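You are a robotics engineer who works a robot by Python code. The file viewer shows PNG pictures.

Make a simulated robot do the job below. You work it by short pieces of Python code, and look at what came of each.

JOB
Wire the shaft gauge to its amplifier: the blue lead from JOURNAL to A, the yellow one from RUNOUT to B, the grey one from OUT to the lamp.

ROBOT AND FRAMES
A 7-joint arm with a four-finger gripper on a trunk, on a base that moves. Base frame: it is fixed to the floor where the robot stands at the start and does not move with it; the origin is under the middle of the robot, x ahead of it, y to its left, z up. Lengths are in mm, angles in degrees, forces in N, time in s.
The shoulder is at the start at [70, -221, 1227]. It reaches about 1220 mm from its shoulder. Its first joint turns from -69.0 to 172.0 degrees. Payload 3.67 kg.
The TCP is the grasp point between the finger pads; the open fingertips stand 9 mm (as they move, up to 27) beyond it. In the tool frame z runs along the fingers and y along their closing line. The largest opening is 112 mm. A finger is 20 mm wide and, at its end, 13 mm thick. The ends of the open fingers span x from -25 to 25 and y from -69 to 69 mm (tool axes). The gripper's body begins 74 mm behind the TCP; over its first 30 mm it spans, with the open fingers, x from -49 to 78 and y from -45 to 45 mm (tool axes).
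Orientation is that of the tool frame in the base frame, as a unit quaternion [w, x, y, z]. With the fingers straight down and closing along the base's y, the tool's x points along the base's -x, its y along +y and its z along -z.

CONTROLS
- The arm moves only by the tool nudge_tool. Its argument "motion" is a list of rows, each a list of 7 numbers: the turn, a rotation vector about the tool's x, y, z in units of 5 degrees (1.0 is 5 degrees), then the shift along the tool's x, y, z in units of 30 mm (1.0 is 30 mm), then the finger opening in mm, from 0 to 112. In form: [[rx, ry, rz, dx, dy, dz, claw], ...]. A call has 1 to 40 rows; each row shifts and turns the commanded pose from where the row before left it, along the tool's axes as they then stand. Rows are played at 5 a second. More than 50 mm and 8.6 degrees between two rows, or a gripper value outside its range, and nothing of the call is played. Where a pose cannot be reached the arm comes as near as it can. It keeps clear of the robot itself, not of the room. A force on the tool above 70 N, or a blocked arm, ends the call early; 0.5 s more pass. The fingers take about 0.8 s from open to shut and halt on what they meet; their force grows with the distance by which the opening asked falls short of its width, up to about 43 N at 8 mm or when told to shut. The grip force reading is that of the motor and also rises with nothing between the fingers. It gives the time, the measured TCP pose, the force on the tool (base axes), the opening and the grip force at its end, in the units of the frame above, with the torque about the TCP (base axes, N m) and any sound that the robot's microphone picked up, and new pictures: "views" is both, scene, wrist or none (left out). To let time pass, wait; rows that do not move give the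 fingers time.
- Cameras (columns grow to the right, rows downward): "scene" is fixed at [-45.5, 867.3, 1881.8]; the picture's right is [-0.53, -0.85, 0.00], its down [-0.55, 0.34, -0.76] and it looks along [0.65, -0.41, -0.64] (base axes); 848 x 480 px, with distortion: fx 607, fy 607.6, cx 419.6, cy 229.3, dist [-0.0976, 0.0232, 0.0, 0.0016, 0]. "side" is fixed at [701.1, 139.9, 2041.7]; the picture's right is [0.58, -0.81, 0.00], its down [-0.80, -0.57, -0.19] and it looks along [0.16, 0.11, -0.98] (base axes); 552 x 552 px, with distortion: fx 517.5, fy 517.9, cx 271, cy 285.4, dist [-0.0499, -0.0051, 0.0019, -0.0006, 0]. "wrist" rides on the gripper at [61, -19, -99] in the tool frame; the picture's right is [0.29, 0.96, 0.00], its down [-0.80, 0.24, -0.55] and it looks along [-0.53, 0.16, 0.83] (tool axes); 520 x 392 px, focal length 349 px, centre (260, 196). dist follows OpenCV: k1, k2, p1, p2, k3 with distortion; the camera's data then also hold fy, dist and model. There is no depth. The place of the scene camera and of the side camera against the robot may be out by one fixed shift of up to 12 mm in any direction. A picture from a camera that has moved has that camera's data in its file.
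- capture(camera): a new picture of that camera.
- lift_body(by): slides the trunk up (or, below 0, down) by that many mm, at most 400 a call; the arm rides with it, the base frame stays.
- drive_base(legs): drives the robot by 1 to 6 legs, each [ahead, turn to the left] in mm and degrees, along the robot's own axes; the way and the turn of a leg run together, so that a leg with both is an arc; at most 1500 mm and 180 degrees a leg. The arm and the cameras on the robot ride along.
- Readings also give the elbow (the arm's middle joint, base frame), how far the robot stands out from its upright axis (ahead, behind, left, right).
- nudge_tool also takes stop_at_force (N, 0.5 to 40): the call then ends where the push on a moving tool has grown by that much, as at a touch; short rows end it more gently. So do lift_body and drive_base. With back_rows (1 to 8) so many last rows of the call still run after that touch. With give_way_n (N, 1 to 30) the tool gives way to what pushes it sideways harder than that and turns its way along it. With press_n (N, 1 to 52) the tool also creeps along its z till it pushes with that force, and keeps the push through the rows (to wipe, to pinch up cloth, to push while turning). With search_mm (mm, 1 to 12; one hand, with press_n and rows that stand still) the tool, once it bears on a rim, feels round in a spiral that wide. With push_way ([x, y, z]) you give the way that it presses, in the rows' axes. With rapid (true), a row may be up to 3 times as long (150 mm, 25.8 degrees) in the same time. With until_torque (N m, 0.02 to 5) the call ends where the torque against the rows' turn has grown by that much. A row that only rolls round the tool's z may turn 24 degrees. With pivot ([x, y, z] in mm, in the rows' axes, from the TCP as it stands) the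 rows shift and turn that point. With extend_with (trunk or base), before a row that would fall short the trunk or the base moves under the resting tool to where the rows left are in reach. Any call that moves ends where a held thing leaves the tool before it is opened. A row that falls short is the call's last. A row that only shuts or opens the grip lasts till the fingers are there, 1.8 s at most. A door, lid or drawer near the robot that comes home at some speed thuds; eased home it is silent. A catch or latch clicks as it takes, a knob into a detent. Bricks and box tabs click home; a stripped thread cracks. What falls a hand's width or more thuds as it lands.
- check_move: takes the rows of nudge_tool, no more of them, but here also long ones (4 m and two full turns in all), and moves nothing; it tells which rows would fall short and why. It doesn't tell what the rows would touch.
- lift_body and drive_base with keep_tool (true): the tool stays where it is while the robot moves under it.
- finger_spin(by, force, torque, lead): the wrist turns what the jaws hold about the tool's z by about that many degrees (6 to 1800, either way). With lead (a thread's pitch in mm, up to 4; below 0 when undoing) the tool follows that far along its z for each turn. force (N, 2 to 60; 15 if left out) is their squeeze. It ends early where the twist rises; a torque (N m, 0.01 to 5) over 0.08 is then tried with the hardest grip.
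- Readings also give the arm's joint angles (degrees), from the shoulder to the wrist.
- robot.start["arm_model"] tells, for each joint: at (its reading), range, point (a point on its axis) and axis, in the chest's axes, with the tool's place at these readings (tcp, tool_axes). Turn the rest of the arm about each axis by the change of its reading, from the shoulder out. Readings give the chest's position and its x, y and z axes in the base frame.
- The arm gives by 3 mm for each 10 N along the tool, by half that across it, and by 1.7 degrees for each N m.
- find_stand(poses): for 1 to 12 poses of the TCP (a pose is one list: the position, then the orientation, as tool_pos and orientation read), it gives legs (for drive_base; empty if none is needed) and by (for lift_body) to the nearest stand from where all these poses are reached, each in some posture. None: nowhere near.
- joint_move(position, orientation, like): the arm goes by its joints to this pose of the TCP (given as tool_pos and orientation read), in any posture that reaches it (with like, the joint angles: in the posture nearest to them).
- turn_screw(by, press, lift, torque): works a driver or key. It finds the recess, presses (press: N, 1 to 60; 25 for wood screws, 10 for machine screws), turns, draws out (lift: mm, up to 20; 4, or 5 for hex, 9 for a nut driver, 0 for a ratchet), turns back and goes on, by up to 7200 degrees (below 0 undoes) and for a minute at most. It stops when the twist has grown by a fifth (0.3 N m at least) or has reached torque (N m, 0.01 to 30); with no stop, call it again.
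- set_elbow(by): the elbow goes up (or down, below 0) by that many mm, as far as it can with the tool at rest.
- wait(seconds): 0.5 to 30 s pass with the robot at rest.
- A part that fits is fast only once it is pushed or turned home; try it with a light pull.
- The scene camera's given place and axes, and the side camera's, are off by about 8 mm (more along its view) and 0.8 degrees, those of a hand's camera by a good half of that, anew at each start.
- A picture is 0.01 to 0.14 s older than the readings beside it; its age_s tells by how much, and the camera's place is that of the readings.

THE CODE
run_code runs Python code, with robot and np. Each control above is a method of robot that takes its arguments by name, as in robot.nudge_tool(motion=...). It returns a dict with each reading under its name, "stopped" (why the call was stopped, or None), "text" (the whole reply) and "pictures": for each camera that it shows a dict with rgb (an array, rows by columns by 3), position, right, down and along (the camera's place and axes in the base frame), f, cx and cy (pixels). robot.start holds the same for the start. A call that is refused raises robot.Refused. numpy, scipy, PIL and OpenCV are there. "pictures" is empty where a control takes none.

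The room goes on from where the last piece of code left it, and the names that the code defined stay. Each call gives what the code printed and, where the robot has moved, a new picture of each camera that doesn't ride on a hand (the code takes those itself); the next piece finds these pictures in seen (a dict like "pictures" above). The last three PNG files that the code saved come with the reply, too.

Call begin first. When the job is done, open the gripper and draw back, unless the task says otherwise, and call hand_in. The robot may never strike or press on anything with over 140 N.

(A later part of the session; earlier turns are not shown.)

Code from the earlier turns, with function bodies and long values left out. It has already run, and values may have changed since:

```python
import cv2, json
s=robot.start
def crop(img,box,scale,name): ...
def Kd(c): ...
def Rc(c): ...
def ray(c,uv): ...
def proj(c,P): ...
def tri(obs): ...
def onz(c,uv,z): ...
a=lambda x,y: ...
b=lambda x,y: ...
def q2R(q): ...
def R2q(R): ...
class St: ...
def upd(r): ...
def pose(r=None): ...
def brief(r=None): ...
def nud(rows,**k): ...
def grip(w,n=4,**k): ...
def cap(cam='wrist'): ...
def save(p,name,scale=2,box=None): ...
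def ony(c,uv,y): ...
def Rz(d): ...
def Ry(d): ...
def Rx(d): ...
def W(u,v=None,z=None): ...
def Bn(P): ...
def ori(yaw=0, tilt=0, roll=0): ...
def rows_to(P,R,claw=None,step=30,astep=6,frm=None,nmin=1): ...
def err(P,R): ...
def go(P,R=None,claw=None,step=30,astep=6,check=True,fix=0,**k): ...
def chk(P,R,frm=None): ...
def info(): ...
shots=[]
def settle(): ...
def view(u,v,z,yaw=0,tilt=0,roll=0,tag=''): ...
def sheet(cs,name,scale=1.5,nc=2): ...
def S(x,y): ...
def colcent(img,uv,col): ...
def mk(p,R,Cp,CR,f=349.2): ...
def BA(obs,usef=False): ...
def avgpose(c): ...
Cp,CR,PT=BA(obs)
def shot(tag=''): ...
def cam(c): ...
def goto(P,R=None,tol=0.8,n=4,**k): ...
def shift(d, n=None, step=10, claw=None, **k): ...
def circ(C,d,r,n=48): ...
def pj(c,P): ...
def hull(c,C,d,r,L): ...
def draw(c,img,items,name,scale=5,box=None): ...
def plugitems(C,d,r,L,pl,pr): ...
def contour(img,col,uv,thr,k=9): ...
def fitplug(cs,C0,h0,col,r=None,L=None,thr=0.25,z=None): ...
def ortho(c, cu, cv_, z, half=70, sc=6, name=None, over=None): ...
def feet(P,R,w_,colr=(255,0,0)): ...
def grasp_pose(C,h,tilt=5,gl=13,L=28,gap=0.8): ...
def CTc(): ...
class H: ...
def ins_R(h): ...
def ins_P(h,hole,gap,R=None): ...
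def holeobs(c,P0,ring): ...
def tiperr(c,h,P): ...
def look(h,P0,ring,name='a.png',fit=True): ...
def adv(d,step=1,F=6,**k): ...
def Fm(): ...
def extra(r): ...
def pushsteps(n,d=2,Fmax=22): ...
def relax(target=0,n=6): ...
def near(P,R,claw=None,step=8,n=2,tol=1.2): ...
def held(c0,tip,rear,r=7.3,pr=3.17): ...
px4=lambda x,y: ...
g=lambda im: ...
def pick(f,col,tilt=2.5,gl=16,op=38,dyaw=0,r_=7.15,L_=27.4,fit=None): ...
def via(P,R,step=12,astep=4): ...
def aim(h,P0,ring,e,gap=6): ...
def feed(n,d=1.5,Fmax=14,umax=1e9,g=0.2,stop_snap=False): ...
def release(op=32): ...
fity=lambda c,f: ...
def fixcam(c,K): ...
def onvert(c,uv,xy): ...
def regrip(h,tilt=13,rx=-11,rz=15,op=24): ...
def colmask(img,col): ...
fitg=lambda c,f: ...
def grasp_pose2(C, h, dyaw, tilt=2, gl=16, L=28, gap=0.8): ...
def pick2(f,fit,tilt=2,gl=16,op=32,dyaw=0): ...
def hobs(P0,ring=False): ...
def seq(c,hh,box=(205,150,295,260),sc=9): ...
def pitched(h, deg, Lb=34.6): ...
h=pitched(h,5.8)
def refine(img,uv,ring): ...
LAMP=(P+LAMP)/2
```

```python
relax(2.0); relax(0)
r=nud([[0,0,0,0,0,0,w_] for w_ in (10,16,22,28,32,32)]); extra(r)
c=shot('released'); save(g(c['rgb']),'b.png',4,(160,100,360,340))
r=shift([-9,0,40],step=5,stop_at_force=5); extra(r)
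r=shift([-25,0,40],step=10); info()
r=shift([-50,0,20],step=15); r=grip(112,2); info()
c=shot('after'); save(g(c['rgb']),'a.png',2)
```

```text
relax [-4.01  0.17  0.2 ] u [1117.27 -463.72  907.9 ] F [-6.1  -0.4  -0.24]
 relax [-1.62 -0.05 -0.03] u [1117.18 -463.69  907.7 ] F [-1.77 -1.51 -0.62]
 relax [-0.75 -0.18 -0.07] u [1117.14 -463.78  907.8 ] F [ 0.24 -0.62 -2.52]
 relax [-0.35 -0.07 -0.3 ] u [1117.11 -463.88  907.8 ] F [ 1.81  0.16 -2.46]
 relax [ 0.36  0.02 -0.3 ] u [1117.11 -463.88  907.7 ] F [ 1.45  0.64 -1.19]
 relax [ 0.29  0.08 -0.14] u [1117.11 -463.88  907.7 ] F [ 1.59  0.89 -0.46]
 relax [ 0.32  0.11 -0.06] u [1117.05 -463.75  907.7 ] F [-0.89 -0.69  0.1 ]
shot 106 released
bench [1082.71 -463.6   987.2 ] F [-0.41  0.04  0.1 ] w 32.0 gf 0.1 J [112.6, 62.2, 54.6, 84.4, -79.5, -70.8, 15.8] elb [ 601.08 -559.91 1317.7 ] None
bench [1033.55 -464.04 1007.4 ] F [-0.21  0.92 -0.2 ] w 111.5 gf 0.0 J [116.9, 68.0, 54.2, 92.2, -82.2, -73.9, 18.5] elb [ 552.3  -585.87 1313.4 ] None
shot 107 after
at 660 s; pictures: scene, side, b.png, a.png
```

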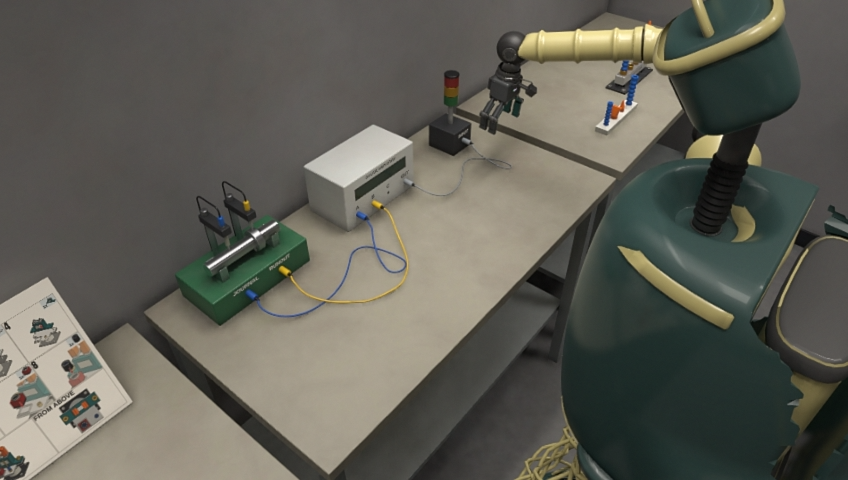

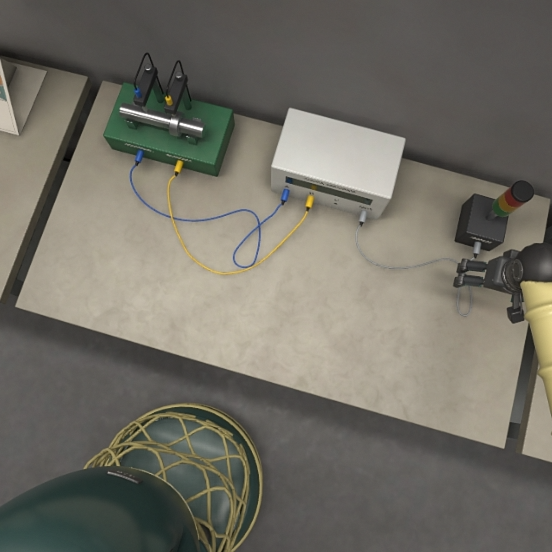

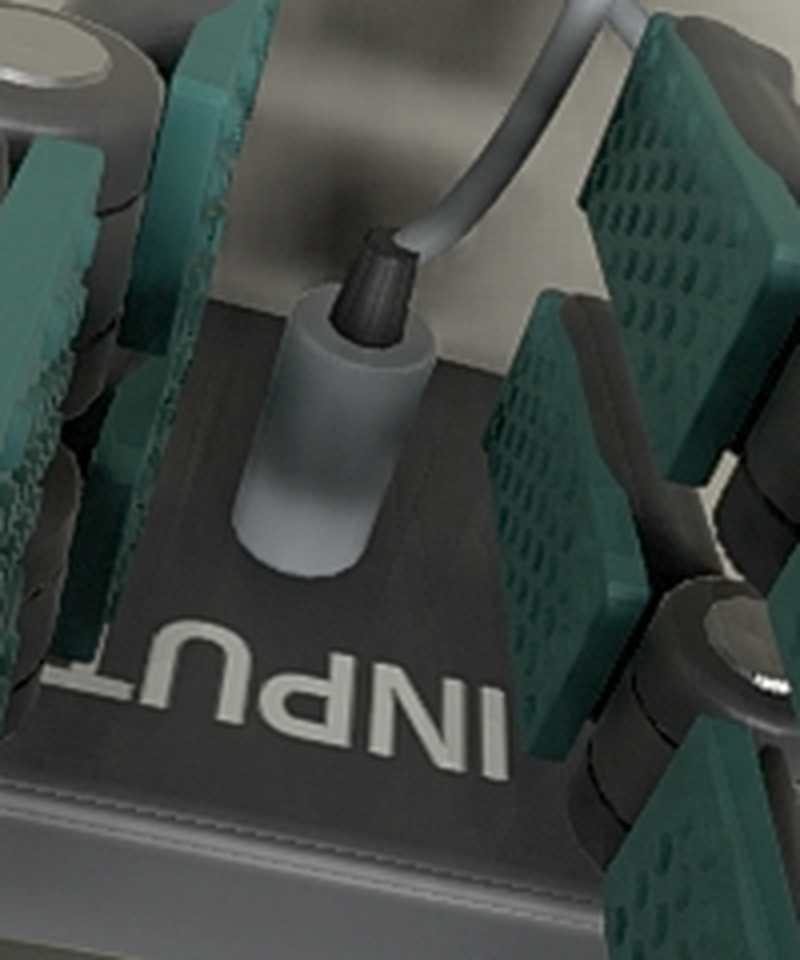

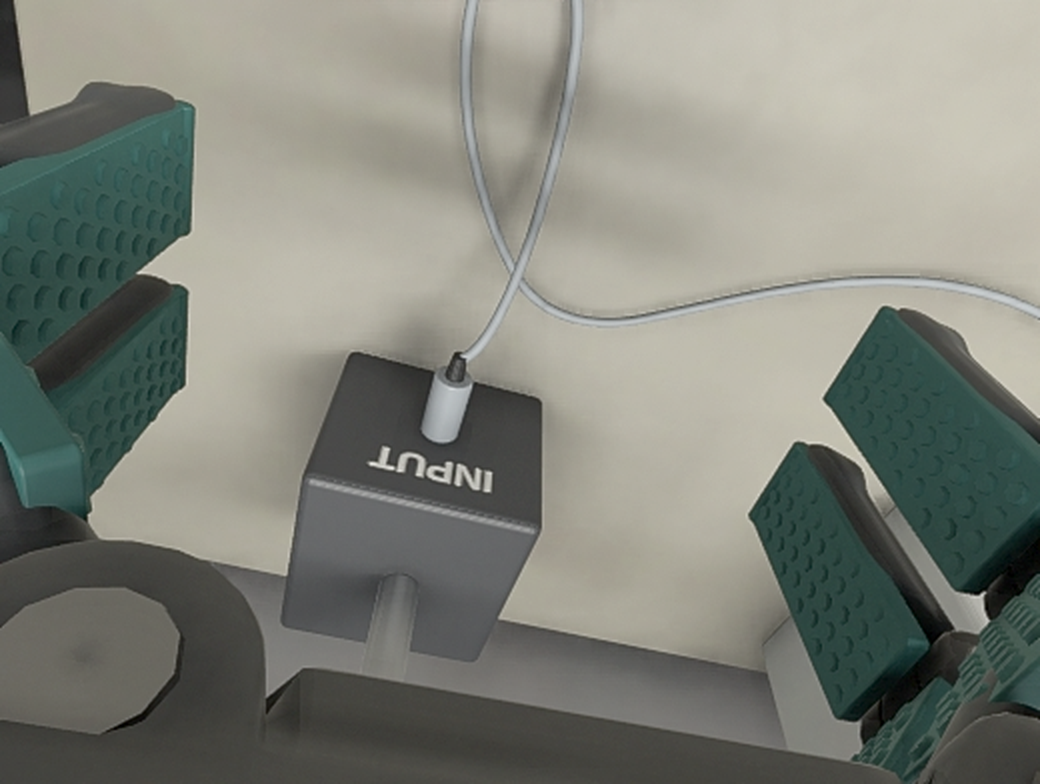

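```python
cs=[]
go(W(1030,-380,1050),ori(30,0),step=20,check=False)
for v_,names in ((-290,['OUT']),(-130,['B','A']),(180,['RUN']),(280,['JOU'])):
    go(W(1075,v_,1045),ori(70,0),step=20,astep=5,check=False); settle(); c=shot('check'); 
    for n_ in names:
        uv=pj(cam(c),PT[n_]+W(-10,0,0))[0]; x,y=int(uv[0]),int(uv[1]); x=min(max(x,45),475); y=min(max(y,45),347)
        cs.append(g(c['rgb'][y-45:y+45,x-45:x+45]))
info()
cs.append(g(shots[107]['rgb'][155:245,180:270]))
save(np.vstack([np.hstack(cs[:3]),np.hstack(cs[3:])]),'a.png',5.5)
```

```text
shot 108 check
shot 109 check
shot 110 check
shot 111 check
bench [1075.12  280.34 1044.5 ] F [-0.35 -0.41 -0.1 ] w 111.5 gf 0.0 J [107.5, 5.3, 69.0, 78.6, -68.4, -75.5, -3.8] elb [ 853.83 -134.07 1369.2 ] None
at 674 s; pictures: scene, side, a.png
```

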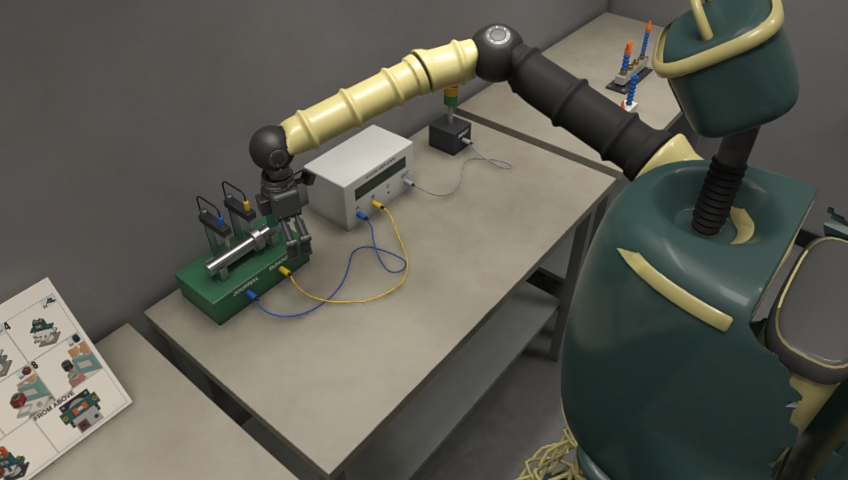

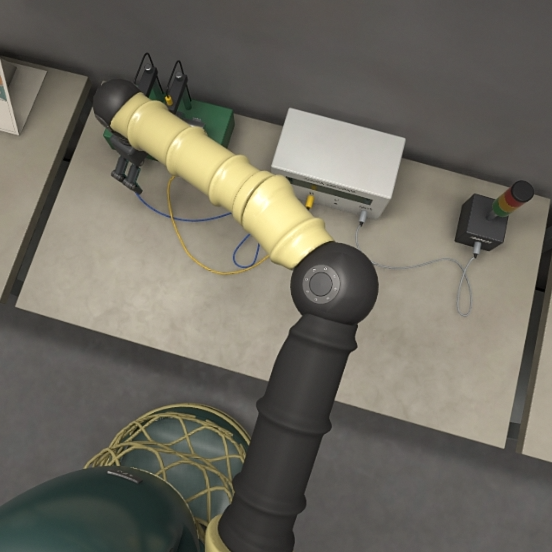

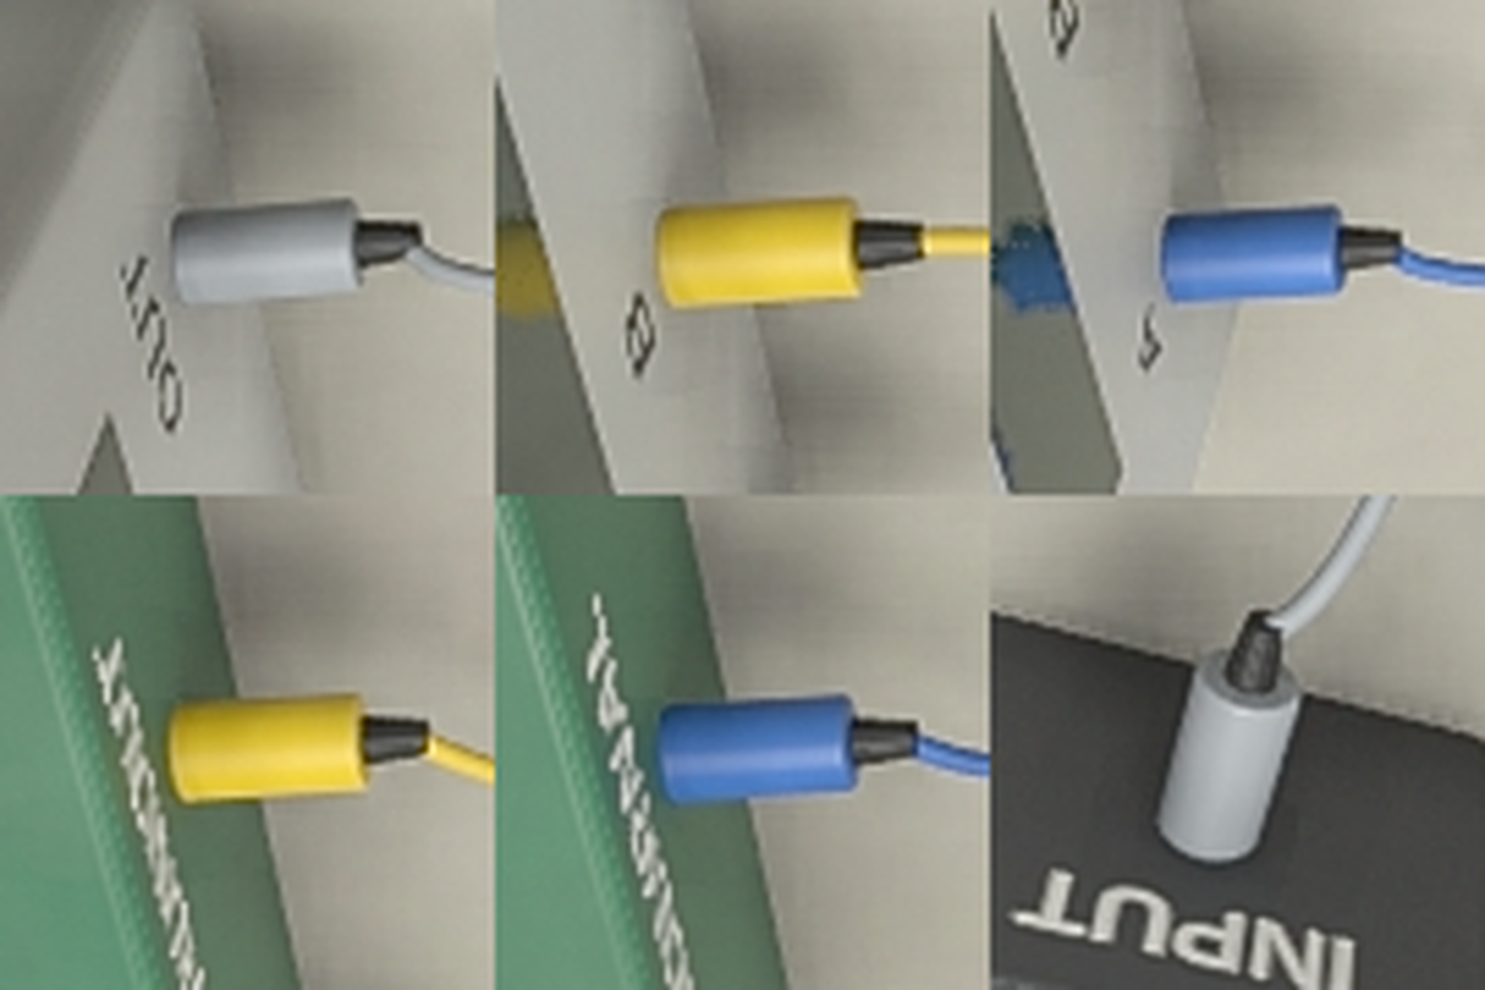

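```python
go(W(950,200,1120),ori(40,0),step=20,check=False)
go(W(790,-330,1150),ori(0,0),step=25,check=False)
r=upd(robot.wait(seconds=5)); extra(r); info()
sc=cap('scene'); sd=cap('side')
save(np.vstack([s['pictures']['side']['rgb'][40:330],sd['rgb'][40:330]]),'a.png',2.2)
for nm,(x0,y0,x1,y1) in {'gauge':(100,50,240,140),'amp':(265,100,410,175),'lamp':(450,175,545,232)}.items():
    A0=s['pictures']['side']['rgb'][y0:y1,x0:x1].mean(2); A1=sd['rgb'][y0:y1,x0:x1].mean(2); print(nm,cv2.phaseCorrelate(A0,A1))
```

```text
bench [ 790.15 -329.91 1150.1 ] F [ 0.35  0.41 -0.8 ] w 111.5 gf 0.1 J [144.8, 82.8, 50.4, 127.6, -75.7, -98.1, 42.3] elb [ 418.53 -623.47 1294.5 ] None
gauge ((-0.0035260112054942283, 0.020984869337517864), 0.9914773262612211)
amp ((0.0064731969760600805, 0.47504148464286544), 1.003377636138302)
lamp ((-0.01222583103727004, 0.009970869636187984), 1.0011428567111715)
at 687 s; pictures: scene, side, a.png
```

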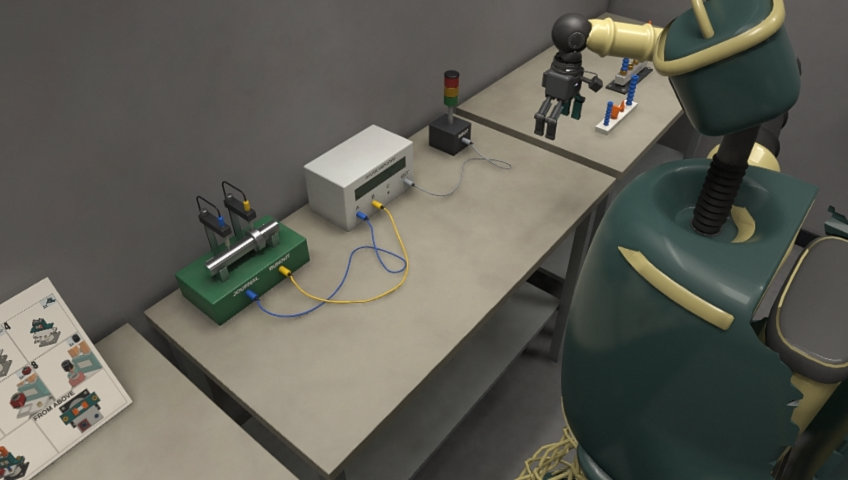

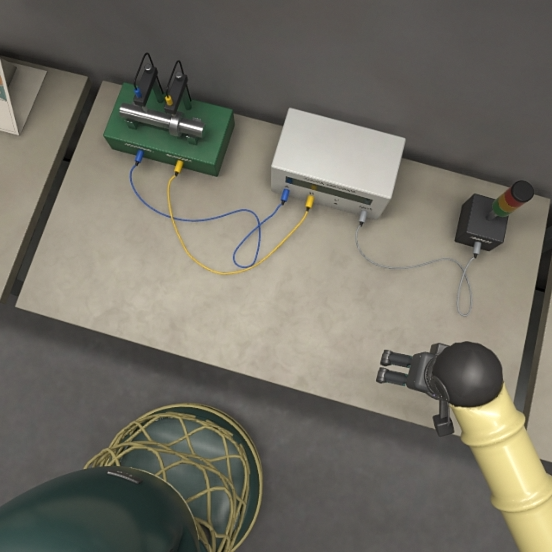

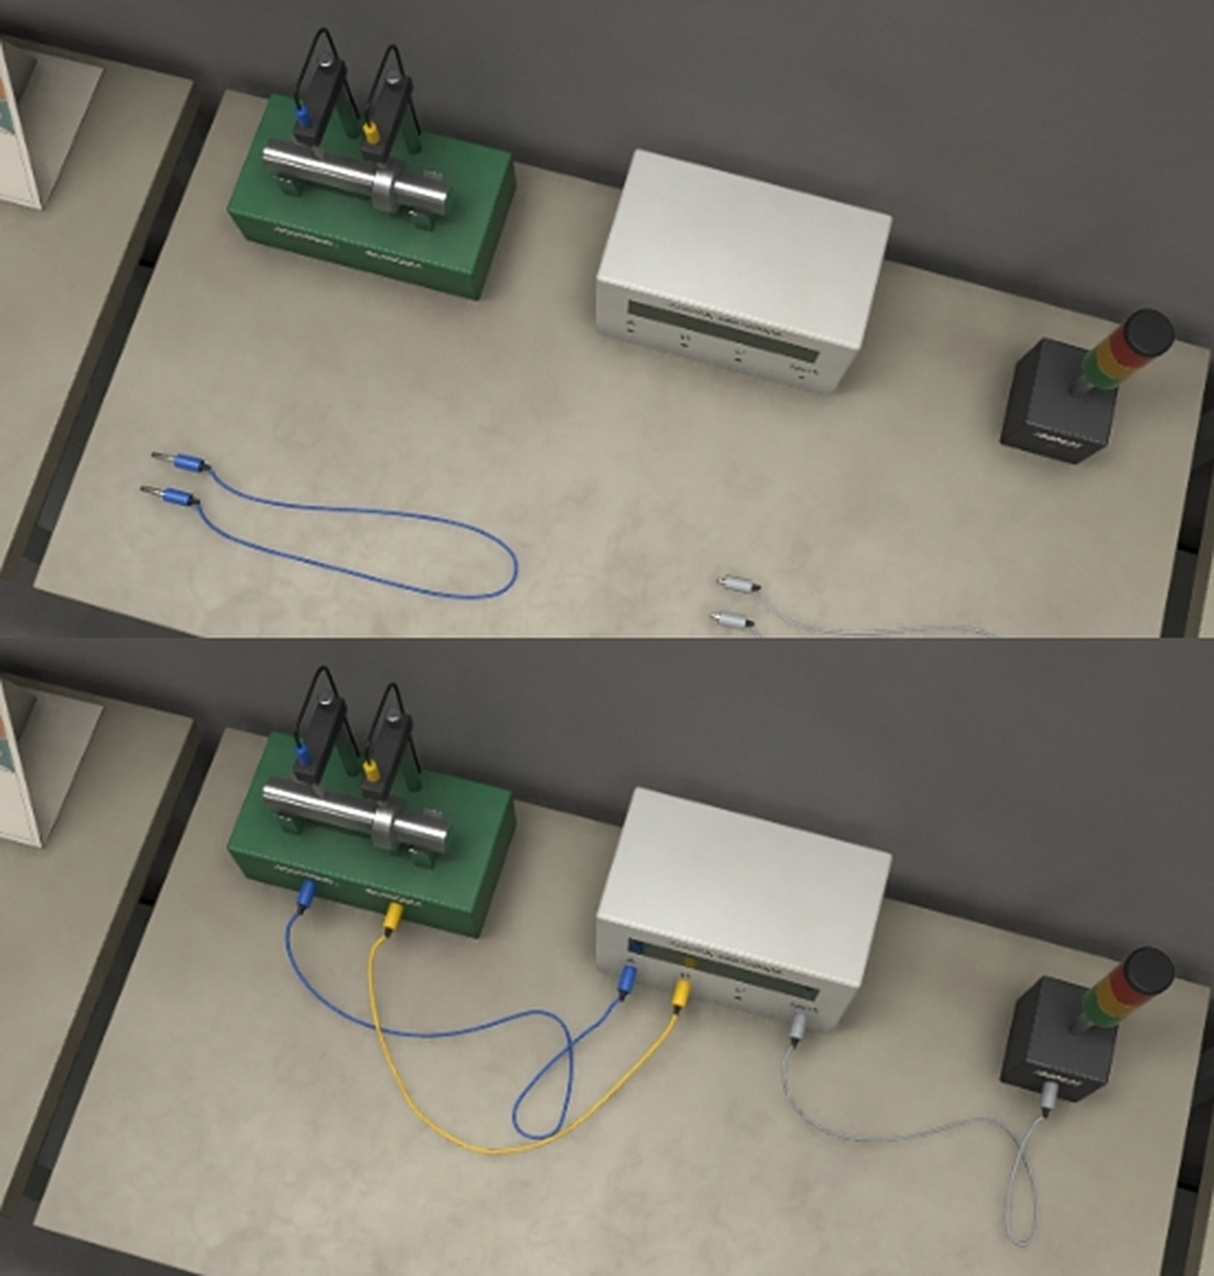

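Request:
hand_in()

```text
Handed in.
```

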